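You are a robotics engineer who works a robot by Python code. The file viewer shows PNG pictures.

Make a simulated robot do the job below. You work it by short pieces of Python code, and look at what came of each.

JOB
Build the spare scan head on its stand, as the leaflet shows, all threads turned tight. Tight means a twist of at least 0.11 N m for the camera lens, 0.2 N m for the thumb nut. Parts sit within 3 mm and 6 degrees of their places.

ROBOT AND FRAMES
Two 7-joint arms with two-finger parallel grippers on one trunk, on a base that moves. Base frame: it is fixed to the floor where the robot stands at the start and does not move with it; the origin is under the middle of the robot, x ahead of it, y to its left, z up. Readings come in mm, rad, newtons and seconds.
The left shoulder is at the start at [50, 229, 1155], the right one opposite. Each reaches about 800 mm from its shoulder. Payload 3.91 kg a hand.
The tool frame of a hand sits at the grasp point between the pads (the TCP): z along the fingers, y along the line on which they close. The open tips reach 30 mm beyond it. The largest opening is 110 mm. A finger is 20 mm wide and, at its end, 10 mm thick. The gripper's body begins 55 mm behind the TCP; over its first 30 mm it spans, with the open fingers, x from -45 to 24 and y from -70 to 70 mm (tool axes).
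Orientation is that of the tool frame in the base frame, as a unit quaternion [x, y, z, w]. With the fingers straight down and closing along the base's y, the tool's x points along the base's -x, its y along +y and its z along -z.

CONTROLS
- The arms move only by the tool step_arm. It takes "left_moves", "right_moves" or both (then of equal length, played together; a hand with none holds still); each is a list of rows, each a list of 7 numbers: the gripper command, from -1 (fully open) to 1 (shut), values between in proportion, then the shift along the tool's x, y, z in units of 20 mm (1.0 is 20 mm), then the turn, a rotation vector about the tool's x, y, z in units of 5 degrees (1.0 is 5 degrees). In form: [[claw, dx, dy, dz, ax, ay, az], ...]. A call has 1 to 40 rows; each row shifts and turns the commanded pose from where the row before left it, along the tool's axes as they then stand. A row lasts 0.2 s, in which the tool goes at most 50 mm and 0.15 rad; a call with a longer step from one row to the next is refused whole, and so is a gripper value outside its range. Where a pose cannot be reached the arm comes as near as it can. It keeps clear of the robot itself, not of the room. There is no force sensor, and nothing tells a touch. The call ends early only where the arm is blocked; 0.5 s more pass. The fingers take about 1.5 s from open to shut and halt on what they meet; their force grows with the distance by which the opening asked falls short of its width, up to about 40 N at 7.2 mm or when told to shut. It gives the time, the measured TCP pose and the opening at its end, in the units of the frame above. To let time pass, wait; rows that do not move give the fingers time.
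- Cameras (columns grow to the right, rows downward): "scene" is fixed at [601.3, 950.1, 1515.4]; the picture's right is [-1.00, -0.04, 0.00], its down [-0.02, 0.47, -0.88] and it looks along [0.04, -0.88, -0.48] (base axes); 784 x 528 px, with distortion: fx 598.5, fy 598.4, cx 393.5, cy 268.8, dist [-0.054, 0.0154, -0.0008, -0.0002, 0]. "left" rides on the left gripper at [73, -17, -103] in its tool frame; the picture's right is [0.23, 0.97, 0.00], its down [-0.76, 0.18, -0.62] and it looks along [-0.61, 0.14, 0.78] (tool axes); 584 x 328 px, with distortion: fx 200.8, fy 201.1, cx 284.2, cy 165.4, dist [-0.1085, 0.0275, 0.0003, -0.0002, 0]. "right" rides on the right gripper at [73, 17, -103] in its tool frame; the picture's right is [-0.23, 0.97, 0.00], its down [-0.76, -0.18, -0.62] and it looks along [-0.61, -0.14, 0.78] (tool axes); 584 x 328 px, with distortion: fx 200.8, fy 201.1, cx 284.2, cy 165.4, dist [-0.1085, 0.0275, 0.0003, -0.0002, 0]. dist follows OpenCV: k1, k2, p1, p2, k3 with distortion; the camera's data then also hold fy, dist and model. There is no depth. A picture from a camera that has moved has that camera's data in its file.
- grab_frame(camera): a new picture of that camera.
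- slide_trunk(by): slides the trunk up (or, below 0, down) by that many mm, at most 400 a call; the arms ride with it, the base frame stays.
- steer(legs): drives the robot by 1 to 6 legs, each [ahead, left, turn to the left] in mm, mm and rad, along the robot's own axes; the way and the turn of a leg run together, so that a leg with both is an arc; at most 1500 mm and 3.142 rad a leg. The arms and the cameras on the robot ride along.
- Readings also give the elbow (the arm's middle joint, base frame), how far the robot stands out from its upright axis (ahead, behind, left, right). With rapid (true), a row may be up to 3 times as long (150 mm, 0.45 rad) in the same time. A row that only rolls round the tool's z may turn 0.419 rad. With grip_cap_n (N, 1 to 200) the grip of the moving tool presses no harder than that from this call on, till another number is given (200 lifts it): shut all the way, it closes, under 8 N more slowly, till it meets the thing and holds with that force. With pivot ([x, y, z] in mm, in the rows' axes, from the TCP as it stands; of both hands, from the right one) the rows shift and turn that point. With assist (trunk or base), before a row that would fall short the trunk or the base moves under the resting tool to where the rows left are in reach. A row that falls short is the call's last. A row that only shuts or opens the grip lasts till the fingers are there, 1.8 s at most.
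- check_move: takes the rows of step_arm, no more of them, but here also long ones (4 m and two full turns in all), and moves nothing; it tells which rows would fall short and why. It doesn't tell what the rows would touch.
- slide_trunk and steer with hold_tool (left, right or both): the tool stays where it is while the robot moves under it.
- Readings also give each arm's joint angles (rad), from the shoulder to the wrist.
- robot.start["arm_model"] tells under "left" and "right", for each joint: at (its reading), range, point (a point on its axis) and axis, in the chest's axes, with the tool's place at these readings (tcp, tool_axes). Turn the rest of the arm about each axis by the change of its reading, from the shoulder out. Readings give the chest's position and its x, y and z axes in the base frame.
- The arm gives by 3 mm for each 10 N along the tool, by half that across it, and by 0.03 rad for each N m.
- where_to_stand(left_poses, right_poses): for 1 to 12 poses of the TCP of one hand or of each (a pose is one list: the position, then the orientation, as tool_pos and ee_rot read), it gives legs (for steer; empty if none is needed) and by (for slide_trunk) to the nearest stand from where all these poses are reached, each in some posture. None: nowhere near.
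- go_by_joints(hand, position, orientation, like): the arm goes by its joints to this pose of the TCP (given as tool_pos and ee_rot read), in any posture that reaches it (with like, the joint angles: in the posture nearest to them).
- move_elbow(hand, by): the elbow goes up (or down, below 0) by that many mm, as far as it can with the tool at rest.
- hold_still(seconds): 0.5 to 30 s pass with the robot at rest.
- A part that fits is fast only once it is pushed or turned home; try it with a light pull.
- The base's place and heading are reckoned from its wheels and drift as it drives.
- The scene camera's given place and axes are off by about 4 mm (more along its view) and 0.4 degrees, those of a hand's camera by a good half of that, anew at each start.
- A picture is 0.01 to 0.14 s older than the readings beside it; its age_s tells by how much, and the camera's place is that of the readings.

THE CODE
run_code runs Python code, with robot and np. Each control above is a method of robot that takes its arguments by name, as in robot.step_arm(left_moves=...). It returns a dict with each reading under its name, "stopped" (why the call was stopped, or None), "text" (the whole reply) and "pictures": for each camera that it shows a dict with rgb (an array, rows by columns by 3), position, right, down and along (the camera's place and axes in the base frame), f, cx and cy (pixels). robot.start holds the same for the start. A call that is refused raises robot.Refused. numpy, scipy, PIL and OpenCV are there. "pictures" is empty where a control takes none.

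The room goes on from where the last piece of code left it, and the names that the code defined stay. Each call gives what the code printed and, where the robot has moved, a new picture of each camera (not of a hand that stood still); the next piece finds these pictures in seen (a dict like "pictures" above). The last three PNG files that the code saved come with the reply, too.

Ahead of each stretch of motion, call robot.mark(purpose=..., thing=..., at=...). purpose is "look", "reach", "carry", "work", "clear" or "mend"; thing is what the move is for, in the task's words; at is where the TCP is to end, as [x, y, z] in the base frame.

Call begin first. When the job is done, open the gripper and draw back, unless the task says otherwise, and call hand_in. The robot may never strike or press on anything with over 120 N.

Request:
begin()

```text
The code runs in /workdir/runs/start0.
t: 0.0
left_tool_pos: [271.2, 97.8, 1188.5]
left_ee_rot: [-0.001, 1.0, 0.001, 0.0]
left_width: 109.9
left_joint angles: [1.984, 0.555, -1.159, 2.086, 2.222, -1.897, 1.719]
left_elbow: [295.6, 376.1, 1271.4]
right_tool_pos: [304.7, -175.9, 1262.5]
right_ee_rot: [0.0, 1.0, 0.0, 0.0]
right_width: 110.0
right_joint angles: [2.285, 0.768, -1.384, 1.864, -0.815, 2.011, -1.817]
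right_elbow: [223.4, -428.9, 1311.2]
trunk travel left (down, up): [-375.0, 128.0]
robot x, y, heading: [4.7, 1.8, -0.002]
stands out: [362.0, 295.0, 444.0, 495.0]
chest position: [-0.0, -0.2, 1154.8]
chest axes: [[1.0, 0.0, 0.0], [0.0, 1.0, 0.0], [0.0, 0.0, 1.0]]
at 0 s; pictures: scene, right, left
```

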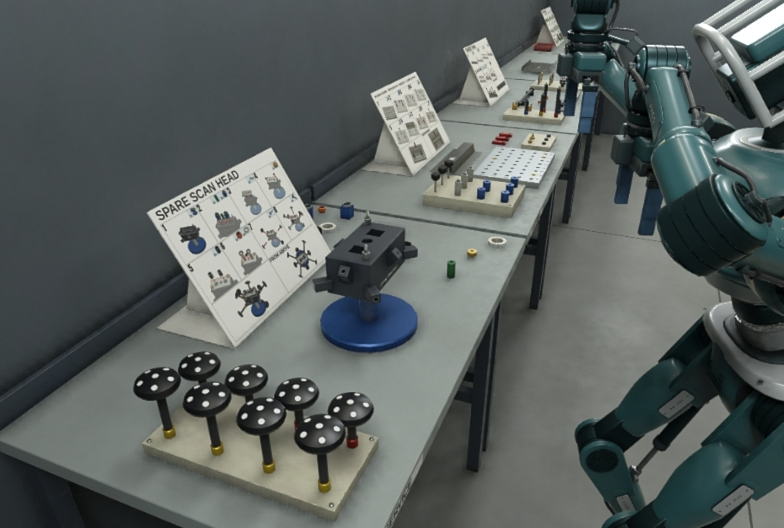

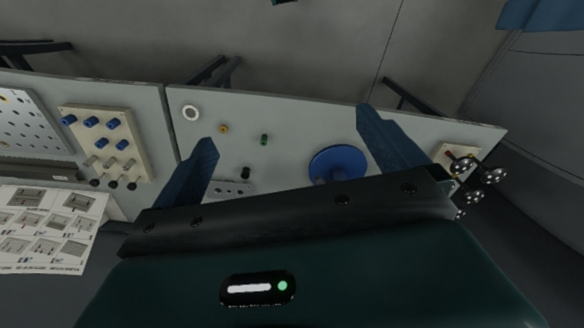

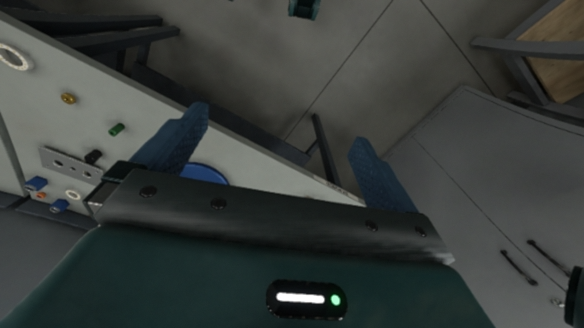

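```python
from PIL import Image
import cv2, json
print(robot.start.keys())
for k,v in robot.start.items():
    if k not in('pictures',): print(k, v)
for c,p in robot.start['pictures'].items():
    print(c,{k:(v if k!='rgb' else v.shape) for k,v in p.items()})
    Image.fromarray(p['rgb']).save(f'/workdir/runs/start0/s0_{c}.png')
def crop(img,box,s,name):
    im=Image.fromarray(img).crop(box); im=im.resize((int(im.width*s),int(im.height*s)),Image.BICUBIC); im.save(name); 
sc=robot.start['pictures']['scene']['rgb']
crop(sc,(135,135,345,355),5,'a.png')
crop(sc,(290,180,530,370),5,'b.png')
crop(sc,(120,335,400,528),4,'c.png')
```

```text
dict_keys(['stopped', 'text', 't', 'left_tool_pos', 'left_ee_rot', 'left_width', 'left_joint angles', 'left_elbow', 'right_tool_pos', 'right_ee_rot', 'right_width', 'right_joint angles', 'right_elbow', 'trunk travel left (down, up)', 'robot x, y, heading', 'stands out', 'chest position', 'chest axes', 'pictures', 'arm_model'])
stopped None
text t: 0.0
left_tool_pos: [271.2, 97.8, 1188.5]
left_ee_rot: [-0.001, 1.0, 0.001, 0.0]
left_width: 109.9
left_joint angles: [1.984, 0.555, -1.159, 2.086, 2.222, -1.897, 1.719]
left_elbow: [295.6, 376.1, 1271.4]
right_tool_pos: [304.7, -175.9, 1262.5]
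right_ee_rot: [0.0, 1.0, 0.0, 0.0]
right_width: 110.0
right_joint angles: [2.285, 0.768, -1.384, 1.864, -0.815, 2.011, -1.817]
right_elbow: [223.4, -428.9, 1311.2]
trunk travel left (down, up): [-375.0, 128.0]
robot x, y, heading: [4.7, 1.8, -0.002]
stands out: [362.0, 295.0, 444.0, 495.0]
chest position: [-0.0, -0.2, 1154.8]
chest axes: [[1.0, 0.0, 0.0], [0.0, 1.0, 0.0], [0.0, 0.0, 1.0]]
t 0.0
left_tool_pos [271.2, 97.8, 1188.5]
left_ee_rot [-0.001, 1.0, 0.001, 0.0]
left_width 109.9
left_joint angles [1.984, 0.555, -1.159, 2.086, 2.222, -1.897, 1.719]
left_elbow [295.6, 376.1, 1271.4]
right_tool_pos [304.7, -175.9, 1262.5]
right_ee_rot [0.0, 1.0, 0.0, 0.0]
right_width 110.0
right_joint angles [2.285, 0.768, -1.384, 1.864, -0.815, 2.011, -1.817]
right_elbow [223.4, -428.9, 1311.2]
trunk travel left (down, up) [-375.0, 128.0]
robot x, y, heading [4.7, 1.8, -0.002]
stands out [362.0, 295.0, 444.0, 495.0]
chest position [-0.0, -0.2, 1154.8]
chest axes [[1.0, 0.0, 0.0], [0.0, 1.0, 0.0], [0.0, 0.0, 1.0]]
arm_model {'left': {'at': [1.98479, 0.55414, -1.1582, 2.08514, 2.2225, -1.89787, 1.71915], 'range': [[-1.15192, 2.96706], [-0.40143, 2.56563], [-2.56563, 2.56563], [0.03491, 2.51327], [-2.86234, 2.86234], [-2.00713, 2.00713], [-3.00197, 3.00197]], 'point': [[50.0, 164.6, 0.0], [50.0, 229.0, 0.0], [122.4, 277.9, 31.8], [296.9, 376.6, 117.3], [299.9, 288.1, 159.5], [271.5, 96.9, 224.8], [271.5, 97.0, 169.8]], 'axis': [[0.0, -1.0, 0.0], [-0.4023, 0.0, 0.9155], [-0.7785, -0.5262, -0.3421], [0.5617, -0.341, -0.7538], [0.1392, 0.9371, -0.3202], [-0.9891, 0.1472, 0.0009], [0.0007, -0.0013, 1.0]], 'slides': [False, False, False, False, False, False, False], 'tcp': [271.4, 97.2, 34.8], 'tool_axes': [[-1.0, -0.0006, 0.0007], [-0.0006, 1.0, 0.0013], [-0.0007, 0.0013, -1.0]]}, 'right': {'at':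 [2.28464, 0.7676, -1.38474, 1.86419, -0.81507, 2.00992, -1.81689], 'range': [[-1.15192, 2.96706], [-0.40143, 2.56563], [-2.56563, 2.56563], [0.03491, 2.51327], [-2.86234, 2.86234], [-2.00713, 2.00713], [-3.00197, 3.00197]], 'point': [[50.0, -164.6, 0.0], [50.0, -229.0, 0.0], [100.6, -293.6, 43.8], [226.5, -430.1, 157.8], [260.4, -355.1, 211.0], [305.4, -176.0, 297.8], [305.4, -176.0, 242.8]], 'axis': [[0.0, -1.0, 0.0], [0.6547, 0.0, -0.7559], [0.5439, -0.6944, 0.4711], [-0.7405, -0.1331, 0.6587], [0.2205, 0.8778, 0.4253], [-0.9699, 0.2437, 0.0], [0.0, 0.0001, -1.0]], 'slides': [False, False, False, False, False, False, False], 'tcp': [305.4, -176.0, 107.8], 'tool_axes': [[-1.0, 0.0, 0.0], [0.0, 1.0, 0.0001], [0.0, 0.0001, -1.0]]}}
scene {'position': array([ 601.3,  950.1, 1515.4]), 'right': array([-0.9992, -0.0408,  0.    ]), 'down': array([-0.0194,  0.4749, -0.8798]), 'along': array([ 0.0359, -0.8791, -0.4753]), 'f': 598.5, 'cx': 393.5, 'cy': 268.8, 'fy': 598.4, 'dist': array([-0.054 ,  0.0154, -0.0008, -0.0002,  0.    ]), 'model': 'radial', 'age_s': 0.097, 'rgb': (528, 784, 3)}
right {'position': array([ 233.4, -159.1, 1366.9]), 'right': array([ 2.265e-01,  9.740e-01, -1.000e-04]), 'down': array([ 0.7623, -0.1772,  0.6225]), 'along': array([ 0.6063, -0.1411, -0.7827]), 'f': 200.8, 'cx': 284.2, 'cy': 165.4, 'fy': 201.1, 'dist': array([-0.1085,  0.0275,  0.0003, -0.0002,  0.    ]), 'model': 'radial', 'age_s': 0.024, 'rgb': (328, 584, 3)}
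left {'position': array([ 198.8,   80.7, 1293. ]), 'right': array([-0.2281,  0.9736,  0.0016]), 'down': array([0.7621, 0.1776, 0.6227]), 'along': array([ 0.606 ,  0.1433, -0.7824]), 'f': 200.8, 'cx': 284.2, 'cy': 165.4, 'fy': 201.1, 'dist': array([-0.1085,  0.0275,  0.0003, -0.0002,  0.    ]), 'model': 'radial', 'age_s': 0.044, 'rgb': (328, 584, 3)}
at 0 s; pictures: a.png, b.png, c.png
```

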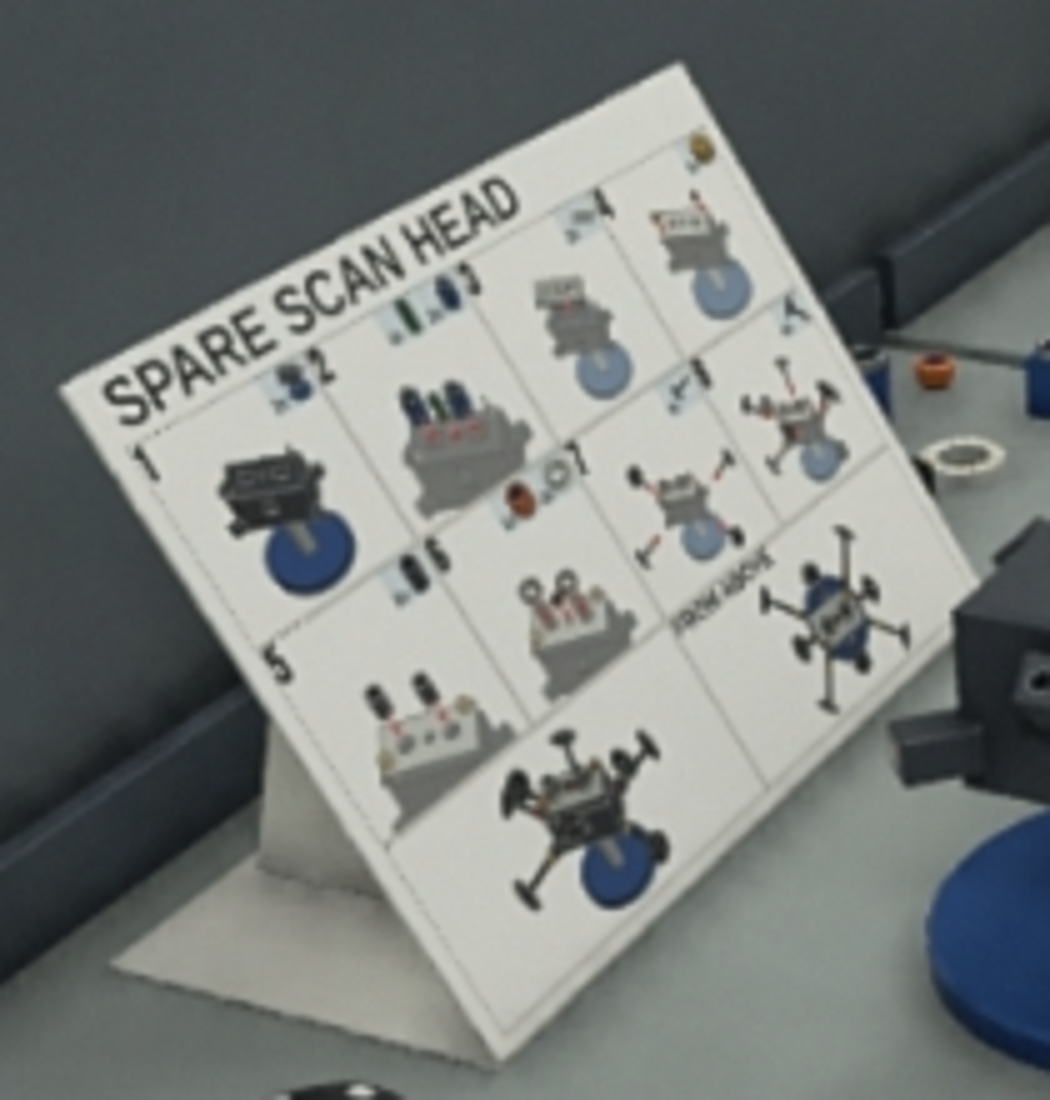

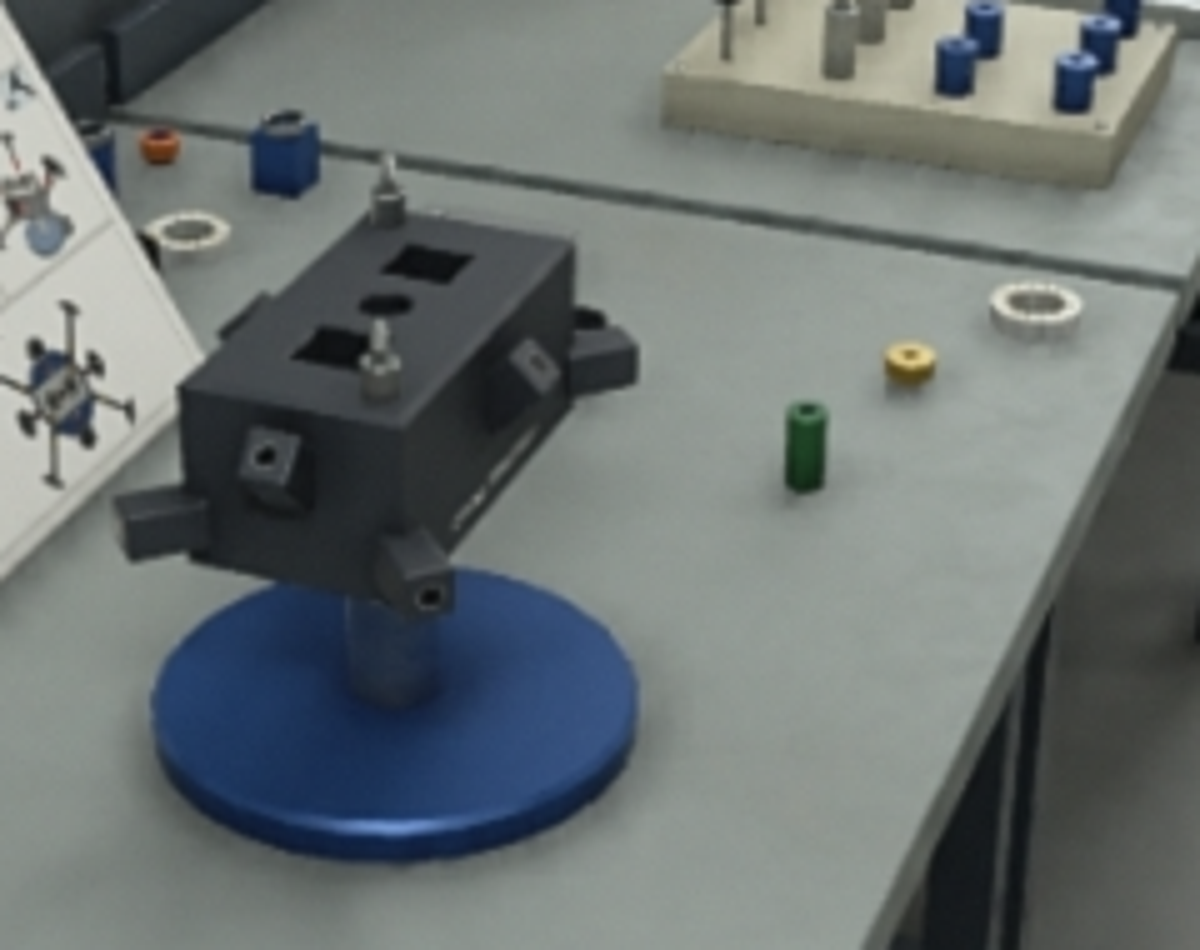

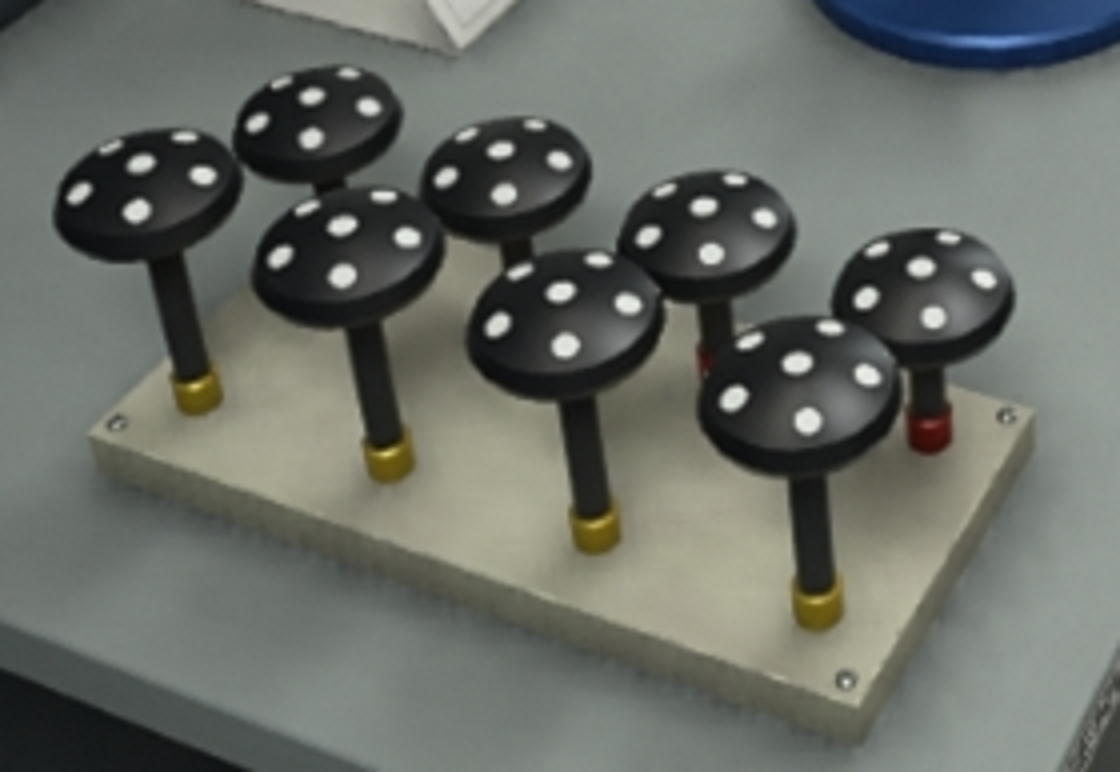

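```python
import time
lib = r'''
import numpy as np, cv2, time, pickle
from PIL import Image, ImageDraw
from scipy.spatial.transform import Rotation as Rot
from scipy.optimize import least_squares
np.set_printoptions(precision=2, suppress=True, linewidth=150)
def camR(p): 
    M=np.array([p['right'],p['down'],p['along']],float)
    u,s,vt=np.linalg.svd(M); return u@vt
def Kof(p): return np.array([[p['f'],0,p['cx']],[0,p.get('fy',p['f']),p['cy']],[0,0,1.]])
def proj(p,X):
    X=np.asarray(X,float); sh=X.shape[:-1]
    Y=(X.reshape(-1,3)-np.asarray(p['position']))@camR(p).T
    x=Y[:,0]/Y[:,2]; y=Y[:,1]/Y[:,2]; k1,k2,p1,p2,k3=p['dist']
    r2=x*x+y*y; d=1+k1*r2+k2*r2*r2+k3*r2**3
    xd=x*d+2*p1*x*y+p2*(r2+2*x*x); yd=y*d+p1*(r2+2*y*y)+2*p2*x*y
    return np.stack([p['f']*xd+p['cx'],p.get('fy',p['f'])*yd+p['cy']],-1).reshape(sh+(2,))
def ray(p,uv):
    uv=np.asarray(uv,float); sh=uv.shape[:-1]; uv=uv.reshape(-1,2)
    xd=(uv[:,0]-p['cx'])/p['f']; yd=(uv[:,1]-p['cy'])/p.get('fy',p['f']); k1,k2,p1,p2,k3=p['dist']
    x=xd.copy(); y=yd.copy()
    for i in range(60):
        r2=x*x+y*y; d=1+k1*r2+k2*r2*r2+k3*r2**3
        x=(xd-2*p1*x*y-p2*(r2+2*x*x))/d; y=(yd-p1*(r2+2*y*y)-2*p2*x*y)/d
    D=np.stack([x,y,np.ones_like(x)],-1)@camR(p)
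    return (D/np.linalg.norm(D,axis=1,keepdims=True)).reshape(sh+(3,))
def onz(p,uv,z):
    d=ray(p,uv); o=np.asarray(p['position']); return o+d*((z-o[2])/d[...,2:3])
def onplane(p,uv,P,n):
    d=ray(p,uv); o=np.asarray(p['position']); n=np.asarray(n,float)
    return o+d*(((np.asarray(P)-o)@n)/(d@n))[...,None]
def tri(obs):
    A=np.zeros((3,3)); b=np.zeros(3)
    for p,uv in obs:
        d=ray(p,uv); M=np.eye(3)-np.outer(d,d); A+=M; b+=M@np.asarray(p['position'])
    X=np.linalg.solve(A,b)
    X=least_squares(lambda X:np.concatenate([proj(p,X)-uv for p,uv in obs]),X).x
    return X,np.array([proj(p,X)-uv for p,uv in obs])
def crop(img,box,s,name,grid=0,gain=1.0,gamma=1.0,pts=None,lines=None):
    if isinstance(img,dict): img=img['rgb']
    a=np.clip(255*(np.clip(np.asarray(img,float),0,255)/255)**gamma*gain,0,255).astype(np.float32)
    x0,y0,x1,y1=box; W=int((x1-x0)*s); H=int((y1-y0)*s)
    M=np.array([[1/s,0,x0],[0,1/s,y0]])
    o=cv2.warpAffine(a,M,(W,H),flags=cv2.INTER_CUBIC|cv2.WARP_INVERSE_MAP)
    im=Image.fromarray(np.clip(o,0,255).astype(np.uint8)); d=ImageDraw.Draw(im)
    if grid:
        for x in range(int(np.ceil(x0/grid))*grid,int(x1),grid):
            d.line([((x-x0)*s,0),((x-x0)*s,8)],fill=(255,255,0)); d.text(((x-x0)*s+2,8),str(x),fill=(255,255,0))
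            for y in range(int(np.ceil(y0/grid))*grid,int(y1),grid):
                d.ellipse([(x-x0)*s-1,(y-y0)*s-1,(x-x0)*s+1,(y-y0)*s+1],fill=(0,255,255))
        for y in range(int(np.ceil(y0/grid))*grid,int(y1),grid):
            d.line([(0,(y-y0)*s),(8,(y-y0)*s)],fill=(255,255,0)); d.text((10,(y-y0)*s-5),str(y),fill=(255,255,0))
    if pts is not None:
        for u,v in np.asarray(pts).reshape(-1,2):
            X=(u-x0)*s; Y=(v-y0)*s; d.line([(X-4,Y),(X+4,Y)],fill=(255,0,0)); d.line([(X,Y-4),(X,Y+4)],fill=(255,0,0))
    if lines is not None:
        for L in lines:
            d.line([((u-x0)*s,(v-y0)*s) for u,v in L],fill=(255,0,255))
    if name: im.save(name)
    return im
def sample(p,X):
    uv=proj(p,X).astype(np.float32)
    return cv2.remap(np.asarray(p['rgb'],np.float32),uv[...,0],uv[...,1],cv2.INTER_CUBIC)
def save(a,name): Image.fromarray(np.clip(a,0,255).astype(np.uint8)).save(name)
'''
open('lib.py','w').write(lib); exec(lib)
def snap(cam,n=6):
    ps=[robot.grab_frame(camera=cam)['pictures'][cam] for i in range(n)]
    p=dict(ps[-1]); p['rgb']=np.mean([q['rgb'].astype(np.float32) for q in ps],0); return p
t0=time.time()
r=robot.grab_frame(camera='scene'); print(r['text'], r.keys())
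S0=snap('scene',12); R0=snap('right',8); L0=snap('left',8)
print(time.time()-t0, robot.grab_frame(camera='scene')['text'])
print(np.abs(S0['rgb']-robot.start['pictures']['scene']['rgb']).mean())
src=np.float32([[147,212.5],[271,147.5],[341,268],[235,346.5]])
H=cv2.getPerspectiveTransform(np.float32([[0,0],[1400,0],[1400,1000],[0,1000]]),src)
save(cv2.warpPerspective(S0['rgb'],H,(1400,1000),flags=cv2.INTER_LANCZOS4|cv2.WARP_INVERSE_MAP),'a.png')
crop(R0,(150,80,330,220),7,'b.png',grid=10)
crop(L0,(0,30,180,230),6,'c.png',grid=10)
```

```text
taken dict_keys(['stopped', 'text', 'taken', 'pictures'])
13.175172090530396 taken
0.66712594
at 0 s; pictures: a.png, b.png, c.png
```

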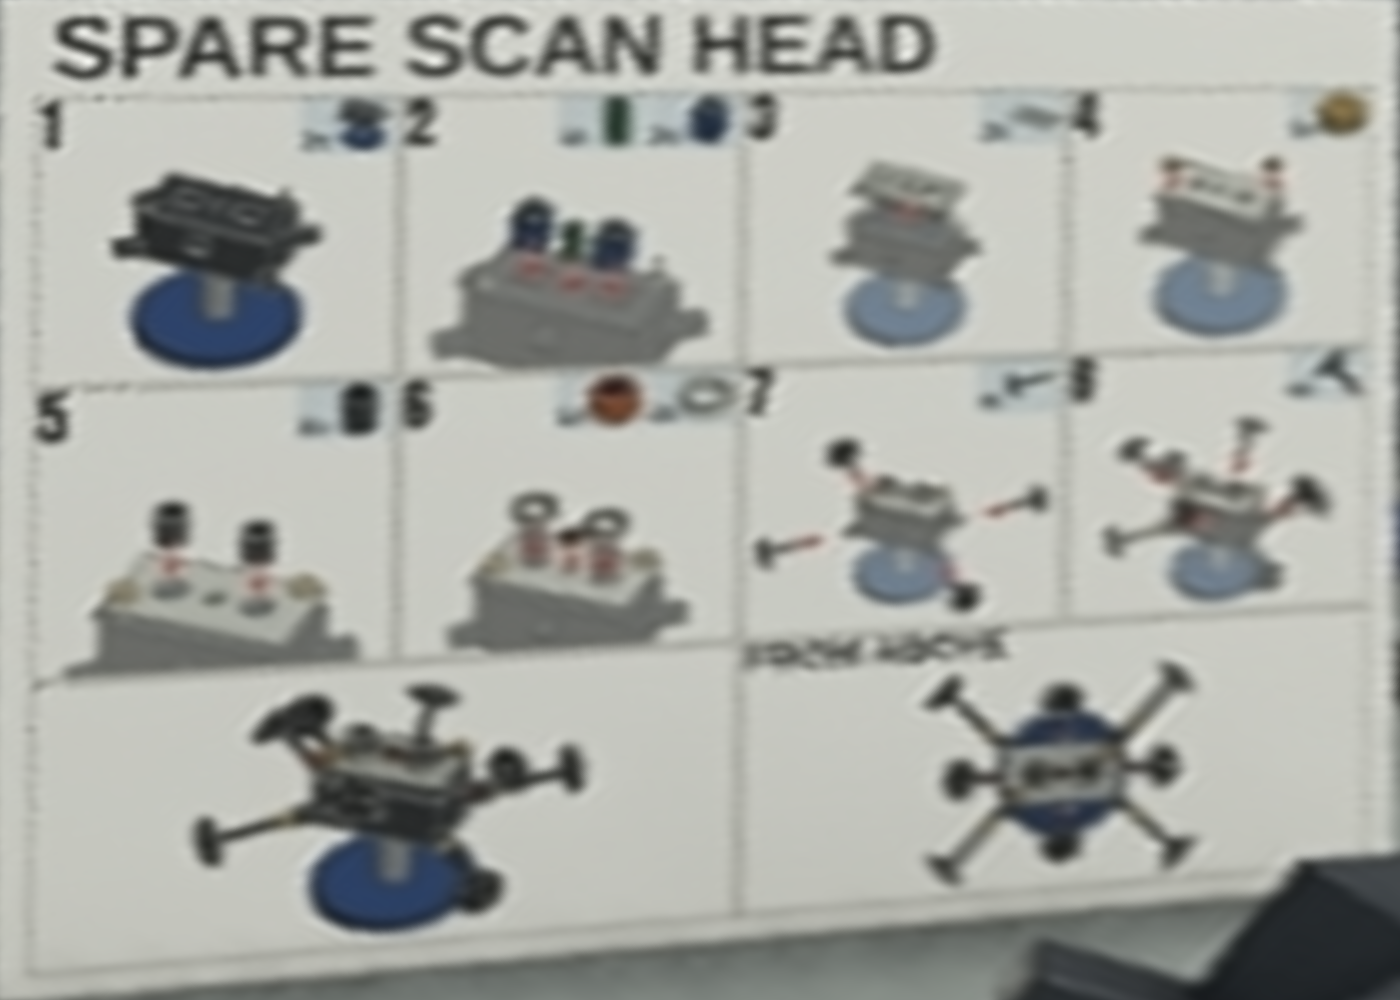

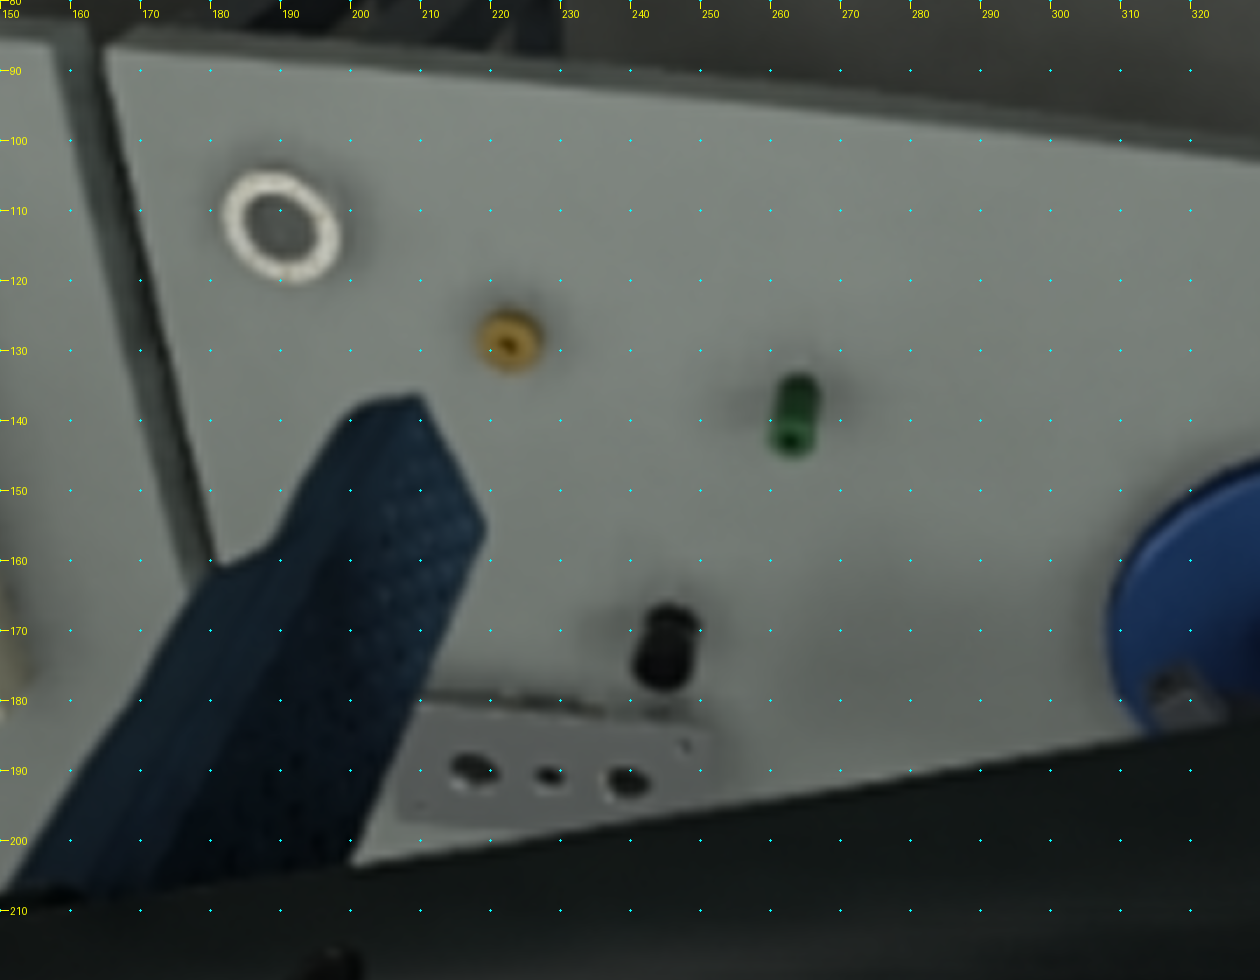

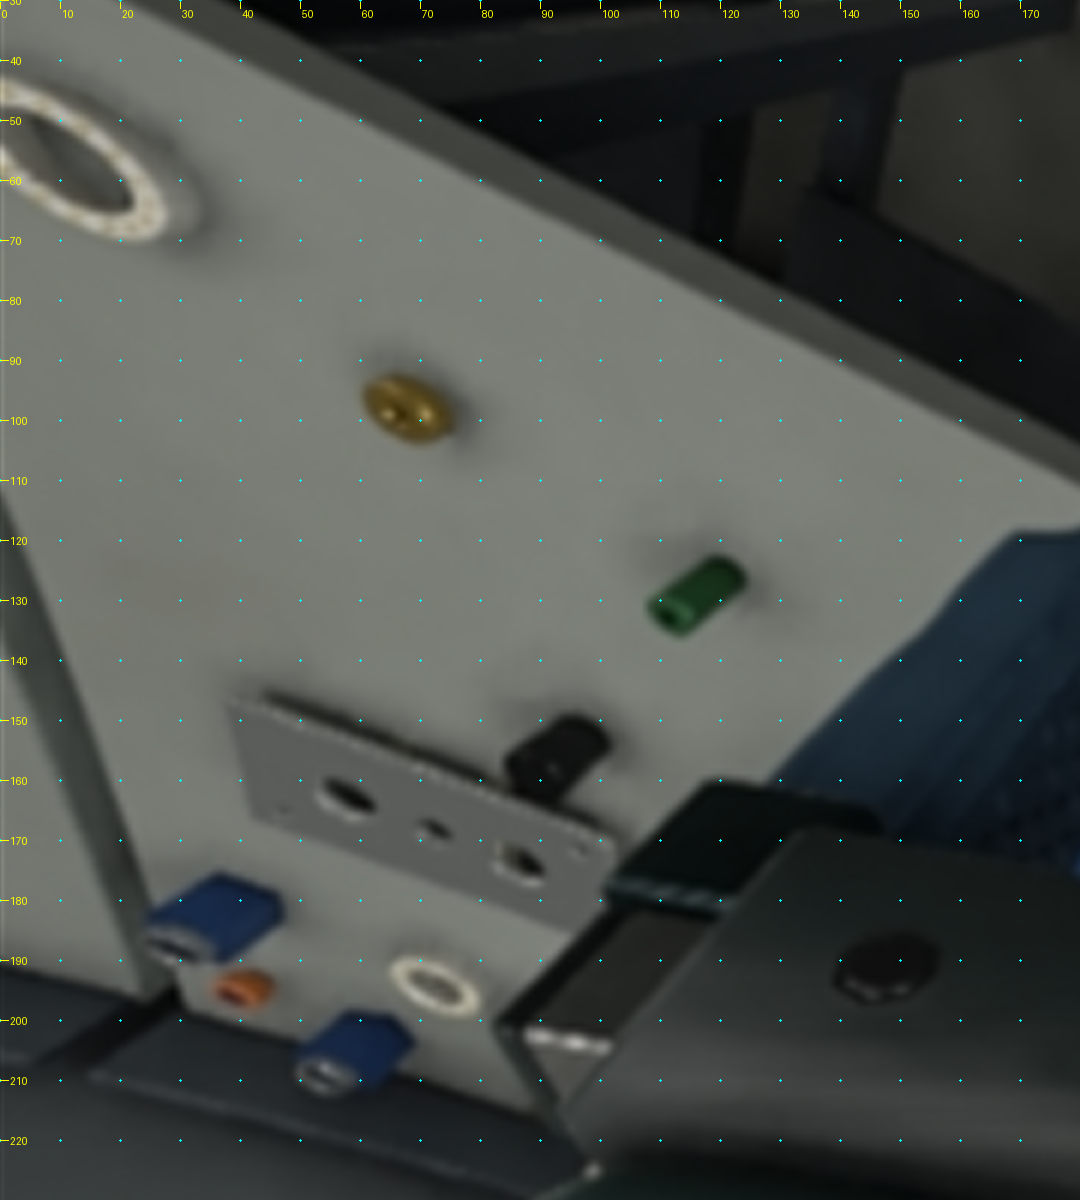

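```python
crop(S0,(295,190,435,310),9,'a.png',grid=10,gamma=0.7)
crop(S0,(420,215,530,300),9,'b.png',grid=10)
crop(S0,(125,340,385,525),5,'c.png',grid=10)
for n,o in dict(ring=[(S0,(497.3,240.3)),(R0,(190,112.3)),(L0,(10.5,56.5))],
  nut=[(S0,(472,251)),(R0,(222.5,129.3)),(L0,(66.3,98.8))],
  laser=[(S0,(451.3,262)),(R0,(262.8,143)),(L0,(111.3,132.8))],
  cam1=[(S0,(347,204)),(L0,(28.5,188))],
  cap=[(S0,(322,207)),(L0,(39,195.6))],
  ring2=[(S0,(327.6,226)),(L0,(72.3,194.3))],
  cam2=[(S0,(308,206)),(L0,(54,209.3))],
  plate=[(R0,(228.3,190.7)),(L0,(72,168.3))],
  ).items():
    X,e=tri(o); print(n,X,e.ravel())
```

```text
ring [ 389.04 -472.12  843.  ] [-0.5  -2.   -1.36 -0.84  1.13 -0.3 ]
nut [ 461.25 -400.26  845.56] [-0.79 -1.83 -0.82 -0.83  1.35 -0.54]
laser [ 519.51 -290.72  870.22] [-1.03 -1.8  -0.44 -0.99  1.32 -0.81]
cam1 [ 800.88 -640.05  870.85] [-0.51 -2.27  1.02 -1.84]
cap [ 879.18 -675.44  843.85] [-0.36 -1.62  0.81 -1.41]
ring2 [ 845.73 -550.61  839.29] [-0.45 -1.65  1.04 -1.6 ]
cam2 [ 908.93 -616.4   871.12] [-0.37 -1.77  0.95 -1.6 ]
plate [ 693.8  -474.35  859.85] [-0.05 -0.09  0.01  0.08]
at 0 s; pictures: a.png, b.png, c.png
```

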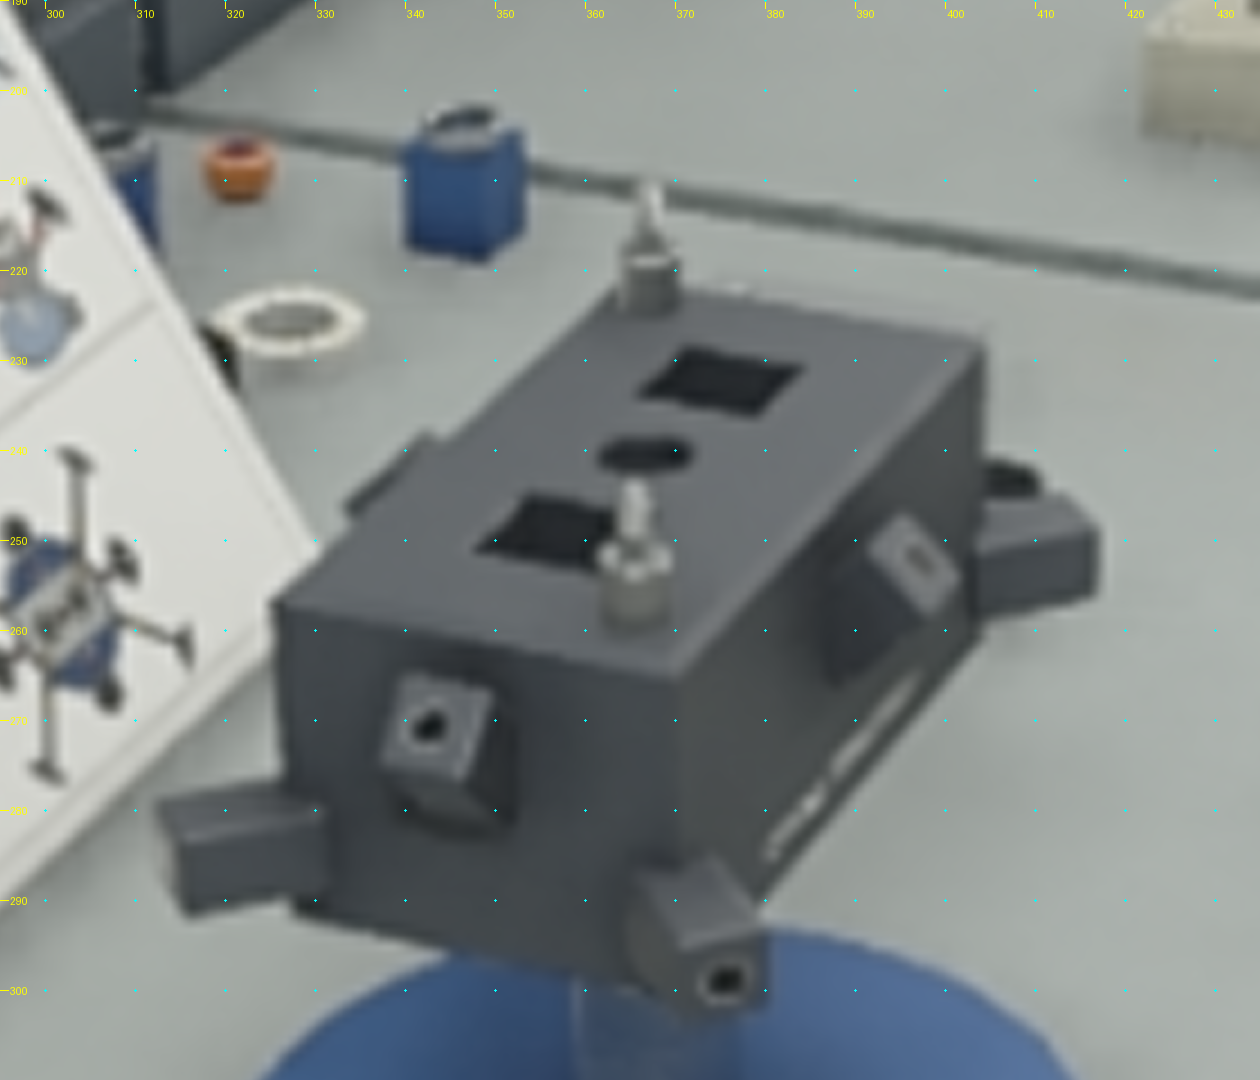

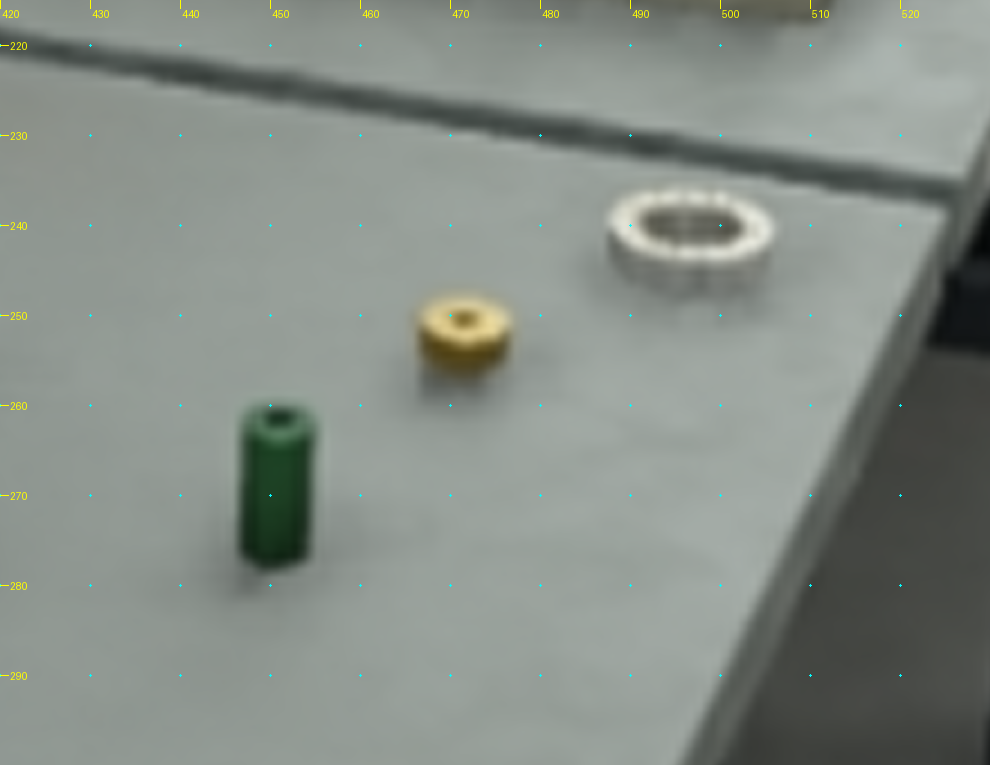

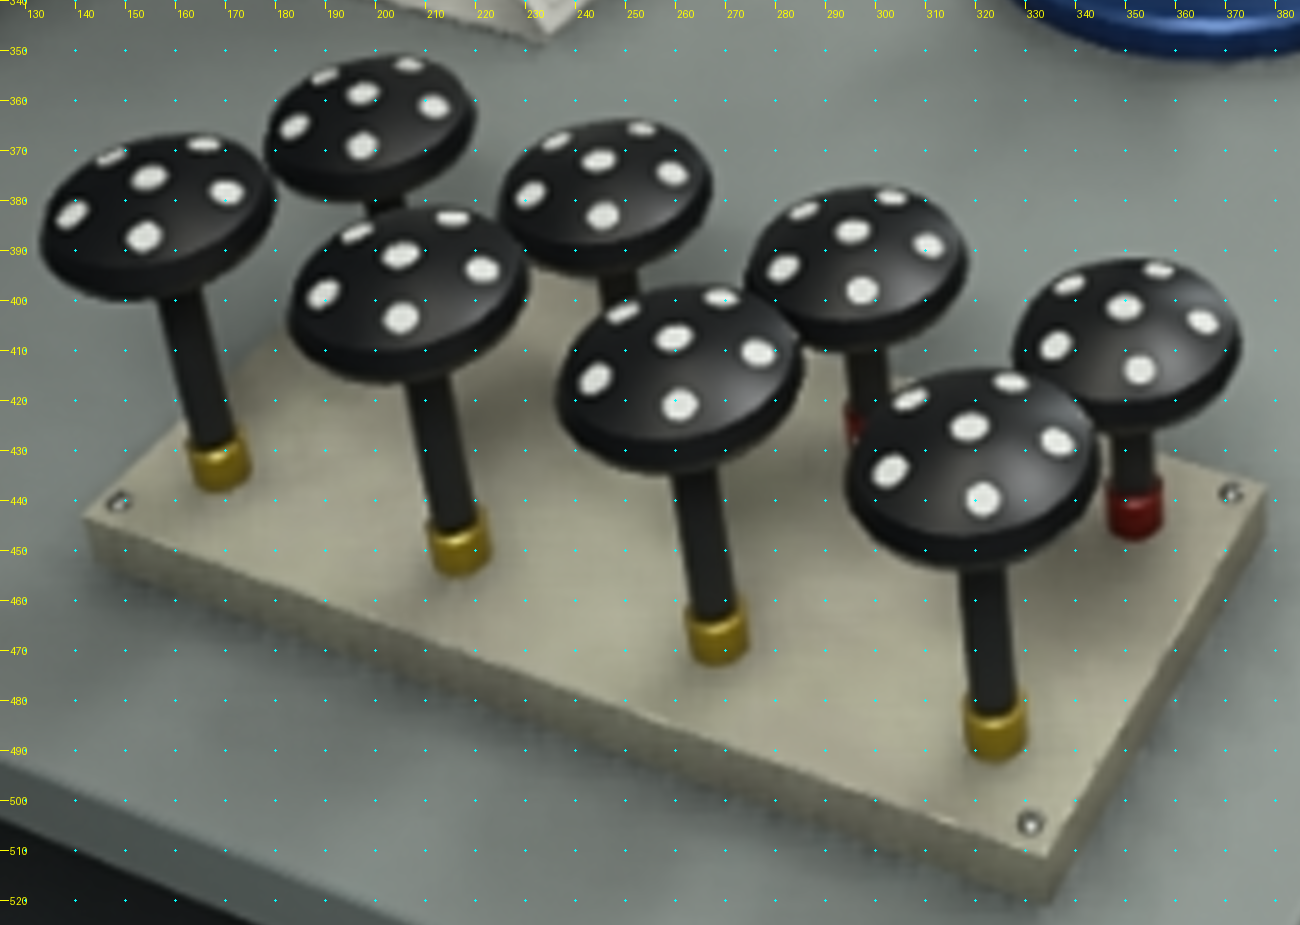

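```python
def topmap(p,x0,x1,y0,y1,z,s,name=None,grid=50,gamma=1.0):
    # picture: up = +x, left = +y
    xs=x1-np.arange(int((x1-x0)*s))/s; ys=y1-np.arange(int((y1-y0)*s))/s
    Y,X=np.meshgrid(ys,xs); P=np.stack([X,Y,np.full_like(X,z)],-1)
    a=sample(p,P); a[((P-p['position'])@p['along'])<=0]=0
    im=Image.fromarray(np.clip(255*(np.clip(a,0,255)/255)**gamma,0,255).astype(np.uint8)); d=ImageDraw.Draw(im)
    if grid:
        for x in range(int(np.ceil(x0/grid))*grid,int(x1),grid):
            d.text((2,(x1-x)*s-5),str(x),fill=(255,255,0))
            for y in range(int(np.ceil(y0/grid))*grid,int(y1),grid):
                u,v=(y1-y)*s,(x1-x)*s; d.ellipse([u-1,v-1,u+1,v+1],fill=(0,255,255))
        for y in range(int(np.ceil(y0/grid))*grid,int(y1),grid): d.text(((y1-y)*s-8,2),str(y),fill=(255,255,0))
    if name: im.save(name)
    return im
topmap(S0,250,1250,-800,600,830,1,'a.png')
topmap(R0,250,1250,-800,600,830,1,'b.png')
print(onz(S0,[[147,212.5],[271,147.5],[235,346.5],[369,322]],830))
for z in (960,980,1000): print(z,onz(S0,[[325.5,257],[370,264.5],[404,228.5],[362,222],[366,240.5]],z))
```

```text
[[ 1393.46  -636.41   830.  ]
 [ 1168.4  -1287.53   830.  ]
 [  948.81    13.73   830.  ]
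 [  694.28   -83.94   830.  ]]
960 [[ 783.06 -121.79  960.  ]
 [ 690.44  -93.13  960.  ]
 [ 627.56 -267.11  960.  ]
 [ 724.3  -298.9   960.  ]
 [ 707.25 -202.06  960.  ]]
980 [[ 776.52  -83.19  980.  ]
 [ 687.23  -55.56  980.  ]
 [ 626.61 -223.27  980.  ]
 [ 719.87 -253.92  980.  ]
 [ 703.43 -160.57  980.  ]]
1000 [[ 769.97  -44.59 1000.  ]
 [ 684.02  -17.99 1000.  ]
 [ 625.67 -179.44 1000.  ]
 [ 715.44 -208.95 1000.  ]
 [ 699.62 -119.08 1000.  ]]
at 0 s; pictures: a.png, b.png
```

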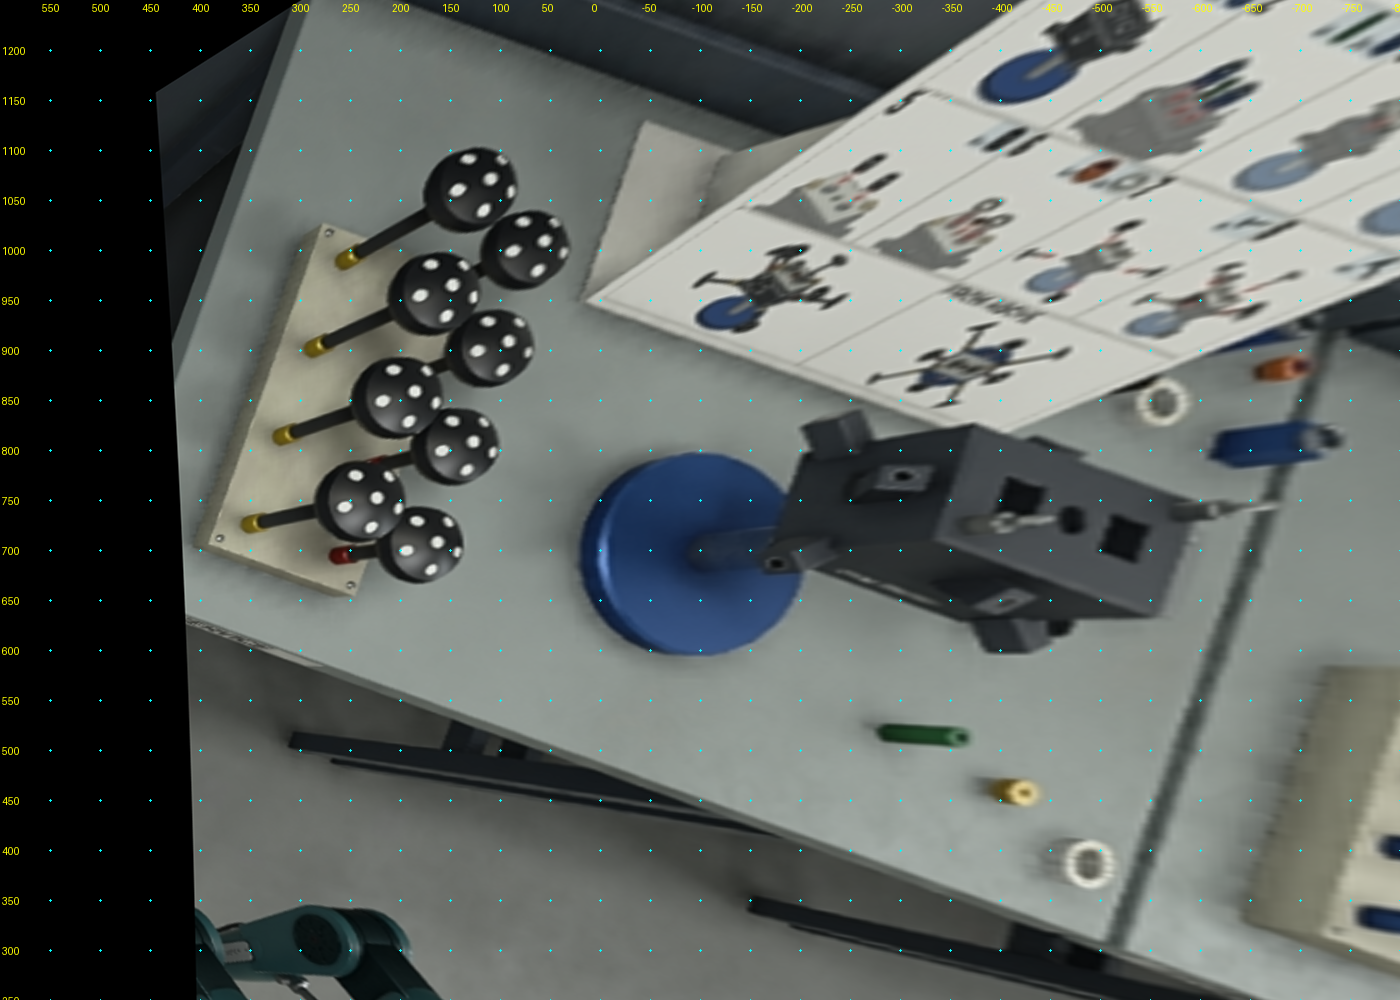

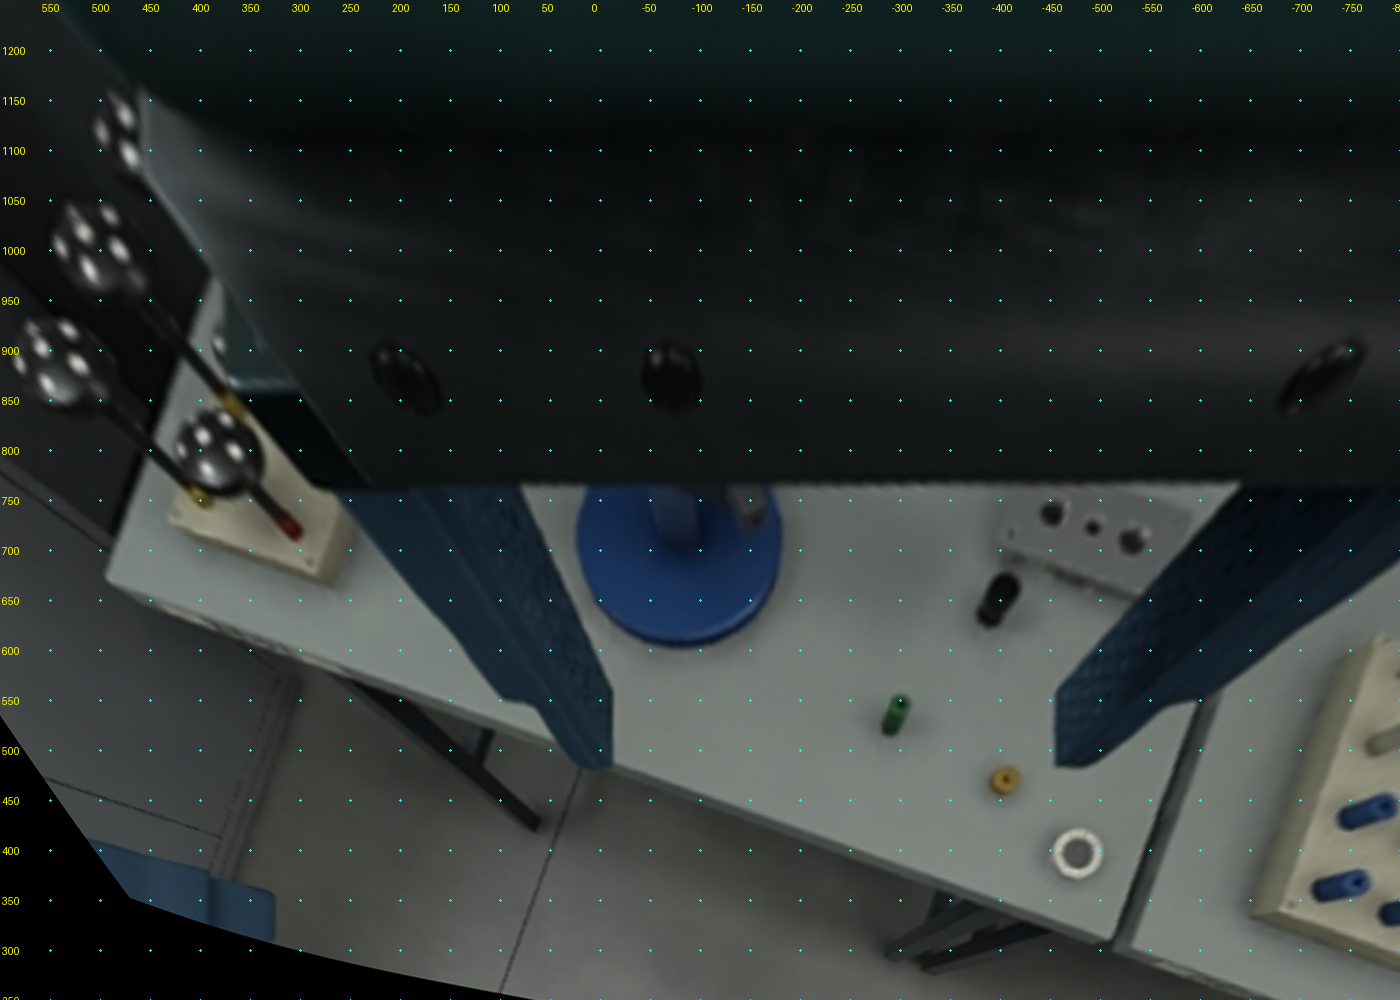

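```python
lib2=r'''
AM=robot.start['arm_model']
def Rz(deg): return Rot.from_euler('z',deg,degrees=True).as_matrix()
def Ry(deg): return Rot.from_euler('y',deg,degrees=True).as_matrix()
def Rx(deg): return Rot.from_euler('x',deg,degrees=True).as_matrix()
RD=np.diag([-1.,1,-1])
def ori(yaw,tilt=0,roll=0):
    # fingers down, leaning forward (tips away from robot) by tilt, heading yaw, roll about tool z
    return Rz(yaw)@Ry(-tilt)@RD@Rz(roll)
def quat(R): return Rot.from_matrix(R).as_quat()
def pose(P,R): return [float(x) for x in P]+[float(x) for x in quat(R)]
def rodr(a,t):
    K=np.array([[0,-a[2],a[1]],[a[2],0,-a[0]],[-a[1],a[0],0]]); return np.eye(3)+np.sin(t)*K+(1-np.cos(t))*K@K
_AM={h:dict(at=np.array(AM[h]['at']),pt=np.array(AM[h]['point']),ax=np.array(AM[h]['axis'])/np.linalg.norm(AM[h]['axis'],axis=1,keepdims=True),
   tcp=np.array(AM[h]['tcp']),R=Rot.from_matrix(np.array(AM[h]['tool_axes']).T).as_matrix(),rng=np.array(AM[h]['range'])) for h in AM}
def fk(h,q,full=False):
    m=_AM[h]; R=np.eye(3); t=np.zeros(3); pts=[]; axs=[]
    for i in range(7):
        pts.append(R@m['pt'][i]+t); axs.append(R@m['ax'][i])
        Ri=rodr(m['ax'][i],q[i]-m['at'][i]); ti=m['pt'][i]-Ri@m['pt'][i]
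        t=R@ti+t; R=R@Ri
    P=R@m['tcp']+t; RR=R@m['R']
    return (P,RR,np.array(pts),np.array(axs)) if full else (P,RR)
def ik(h,P,R,q0,it=60,margin=0.03):
    m=_AM[h]; q=np.array(q0,float); lo=m['rng'][:,0]+margin; hi=m['rng'][:,1]-margin
    for k in range(it):
        p,r,pts,axs=fk(h,q,True)
        e=np.concatenate([(P-p)/200,Rot.from_matrix(R@r.T).as_rotvec()])
        if np.linalg.norm(e)<2e-4: break
        J=np.concatenate([np.cross(axs,p-pts)/200,axs],1).T
        act=np.ones(7)
        for _ in range(3):
            Ja=J*act; dq=Ja.T@np.linalg.solve(Ja@Ja.T+1e-3*np.eye(6),e)
            bad=((q<=lo)&(dq<0))|((q>=hi)&(dq>0))
            if not bad.any(): break
            act[bad]=0
        n=np.abs(dq).max()
        if n>0.3: dq*=0.3/n
        q=np.clip(q+dq,lo,hi)
    return q,np.linalg.norm(e[:3])*200,np.linalg.norm(e[3:])
'''
open('lib2.py','w').write(lib2); exec(lib2)
for h in('left','right'):
    p,r,pts,axs=fk(h,_AM[h]['at'],True); print(p,np.linalg.norm(pts[3]-pts[1]),np.linalg.norm(pts[5]-pts[3]),np.linalg.norm(p-pts[5]))
    p,r,pts,axs=fk(h,np.zeros(7),True); print(p,r,pts,axs)
for tilt in (0,20,35,50):
    ps=[pose([909,-616,865],ori(-19,tilt)),pose([879,-675,860],ori(-19,tilt))]
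    r=robot.where_to_stand(right_poses=ps); print(tilt,r['text'])
    r=robot.where_to_stand(right_poses=ps+[pose([705,-80,1080],ori(-19,tilt))]); print(tilt,r['text'])
crop(S0,(540,0,784,528),2.5,'a.png',grid=20)
```

```text
[271.4  97.2  34.8] 310.6519917850198 300.721632078572 190.00026315771248
[  49.83  229.05 -800.06] [[-1.  0. -0.]
 [ 0.  1.  0.]
 [ 0.  0. -1.]] [[  50.    164.6     0.  ]
 [  50.    229.      0.  ]
 [  49.99  228.97  -92.97]
 [  69.94  229.05 -310.01]
 [  49.91  229.   -406.03]
 [  49.87  228.99 -610.06]
 [  49.84  229.03 -665.06]] [[ 0. -1.  0.]
 [ 1.  0.  0.]
 [-0.  0.  1.]
 [ 0. -1.  0.]
 [ 0.  0.  1.]
 [-0. -1.  0.]
 [ 0. -0.  1.]]
[ 305.4 -176.   107.8] 310.63531673008464 300.65265673198365 190.0
[  49.98 -229.03 -799.97] [[-1. -0.  0.]
 [-0.  1. -0.]
 [-0. -0. -1.]] [[  50.   -164.6     0.  ]
 [  50.   -229.      0.  ]
 [  49.97 -229.01  -93.02]
 [  70.01 -229.05 -309.99]
 [  49.98 -229.01 -405.92]
 [  49.96 -229.01 -609.97]
 [  49.97 -229.01 -664.97]] [[ 0. -1.  0.]
 [-1.  0.  0.]
 [-0. -0. -1.]
 [-0. -1.  0.]
 [ 0. -0. -1.]
 [ 0. -1.  0.]
 [ 0. -0. -1.]]
0 legs: None
by: None
0 legs: None
by: None
20 legs: [[225.0, -150.0, 0.0], [0.0, 0.0, 0.524]]
by: -200.0
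20 legs: [[225.0, -150.0, 0.0], [0.0, 0.0, 0.524]]
by: -200.0
35 legs: [[225.0, -150.0, 0.0], [0.0, 0.0, 0.524]]
by: -200.0
35 legs: [[225.0, -150.0, 0.0], [0.0, 0.0, 0.524]]
by: -200.0
50 legs: [[225.0, -150.0, 0.0], [0.0, 0.0, 0.262]]
by: -100.0
50 legs: [[225.0, -150.0, 0.0], [0.0, 0.0, 0.262]]
by: -100.0
at 0 s; pictures: scene, a.png
```

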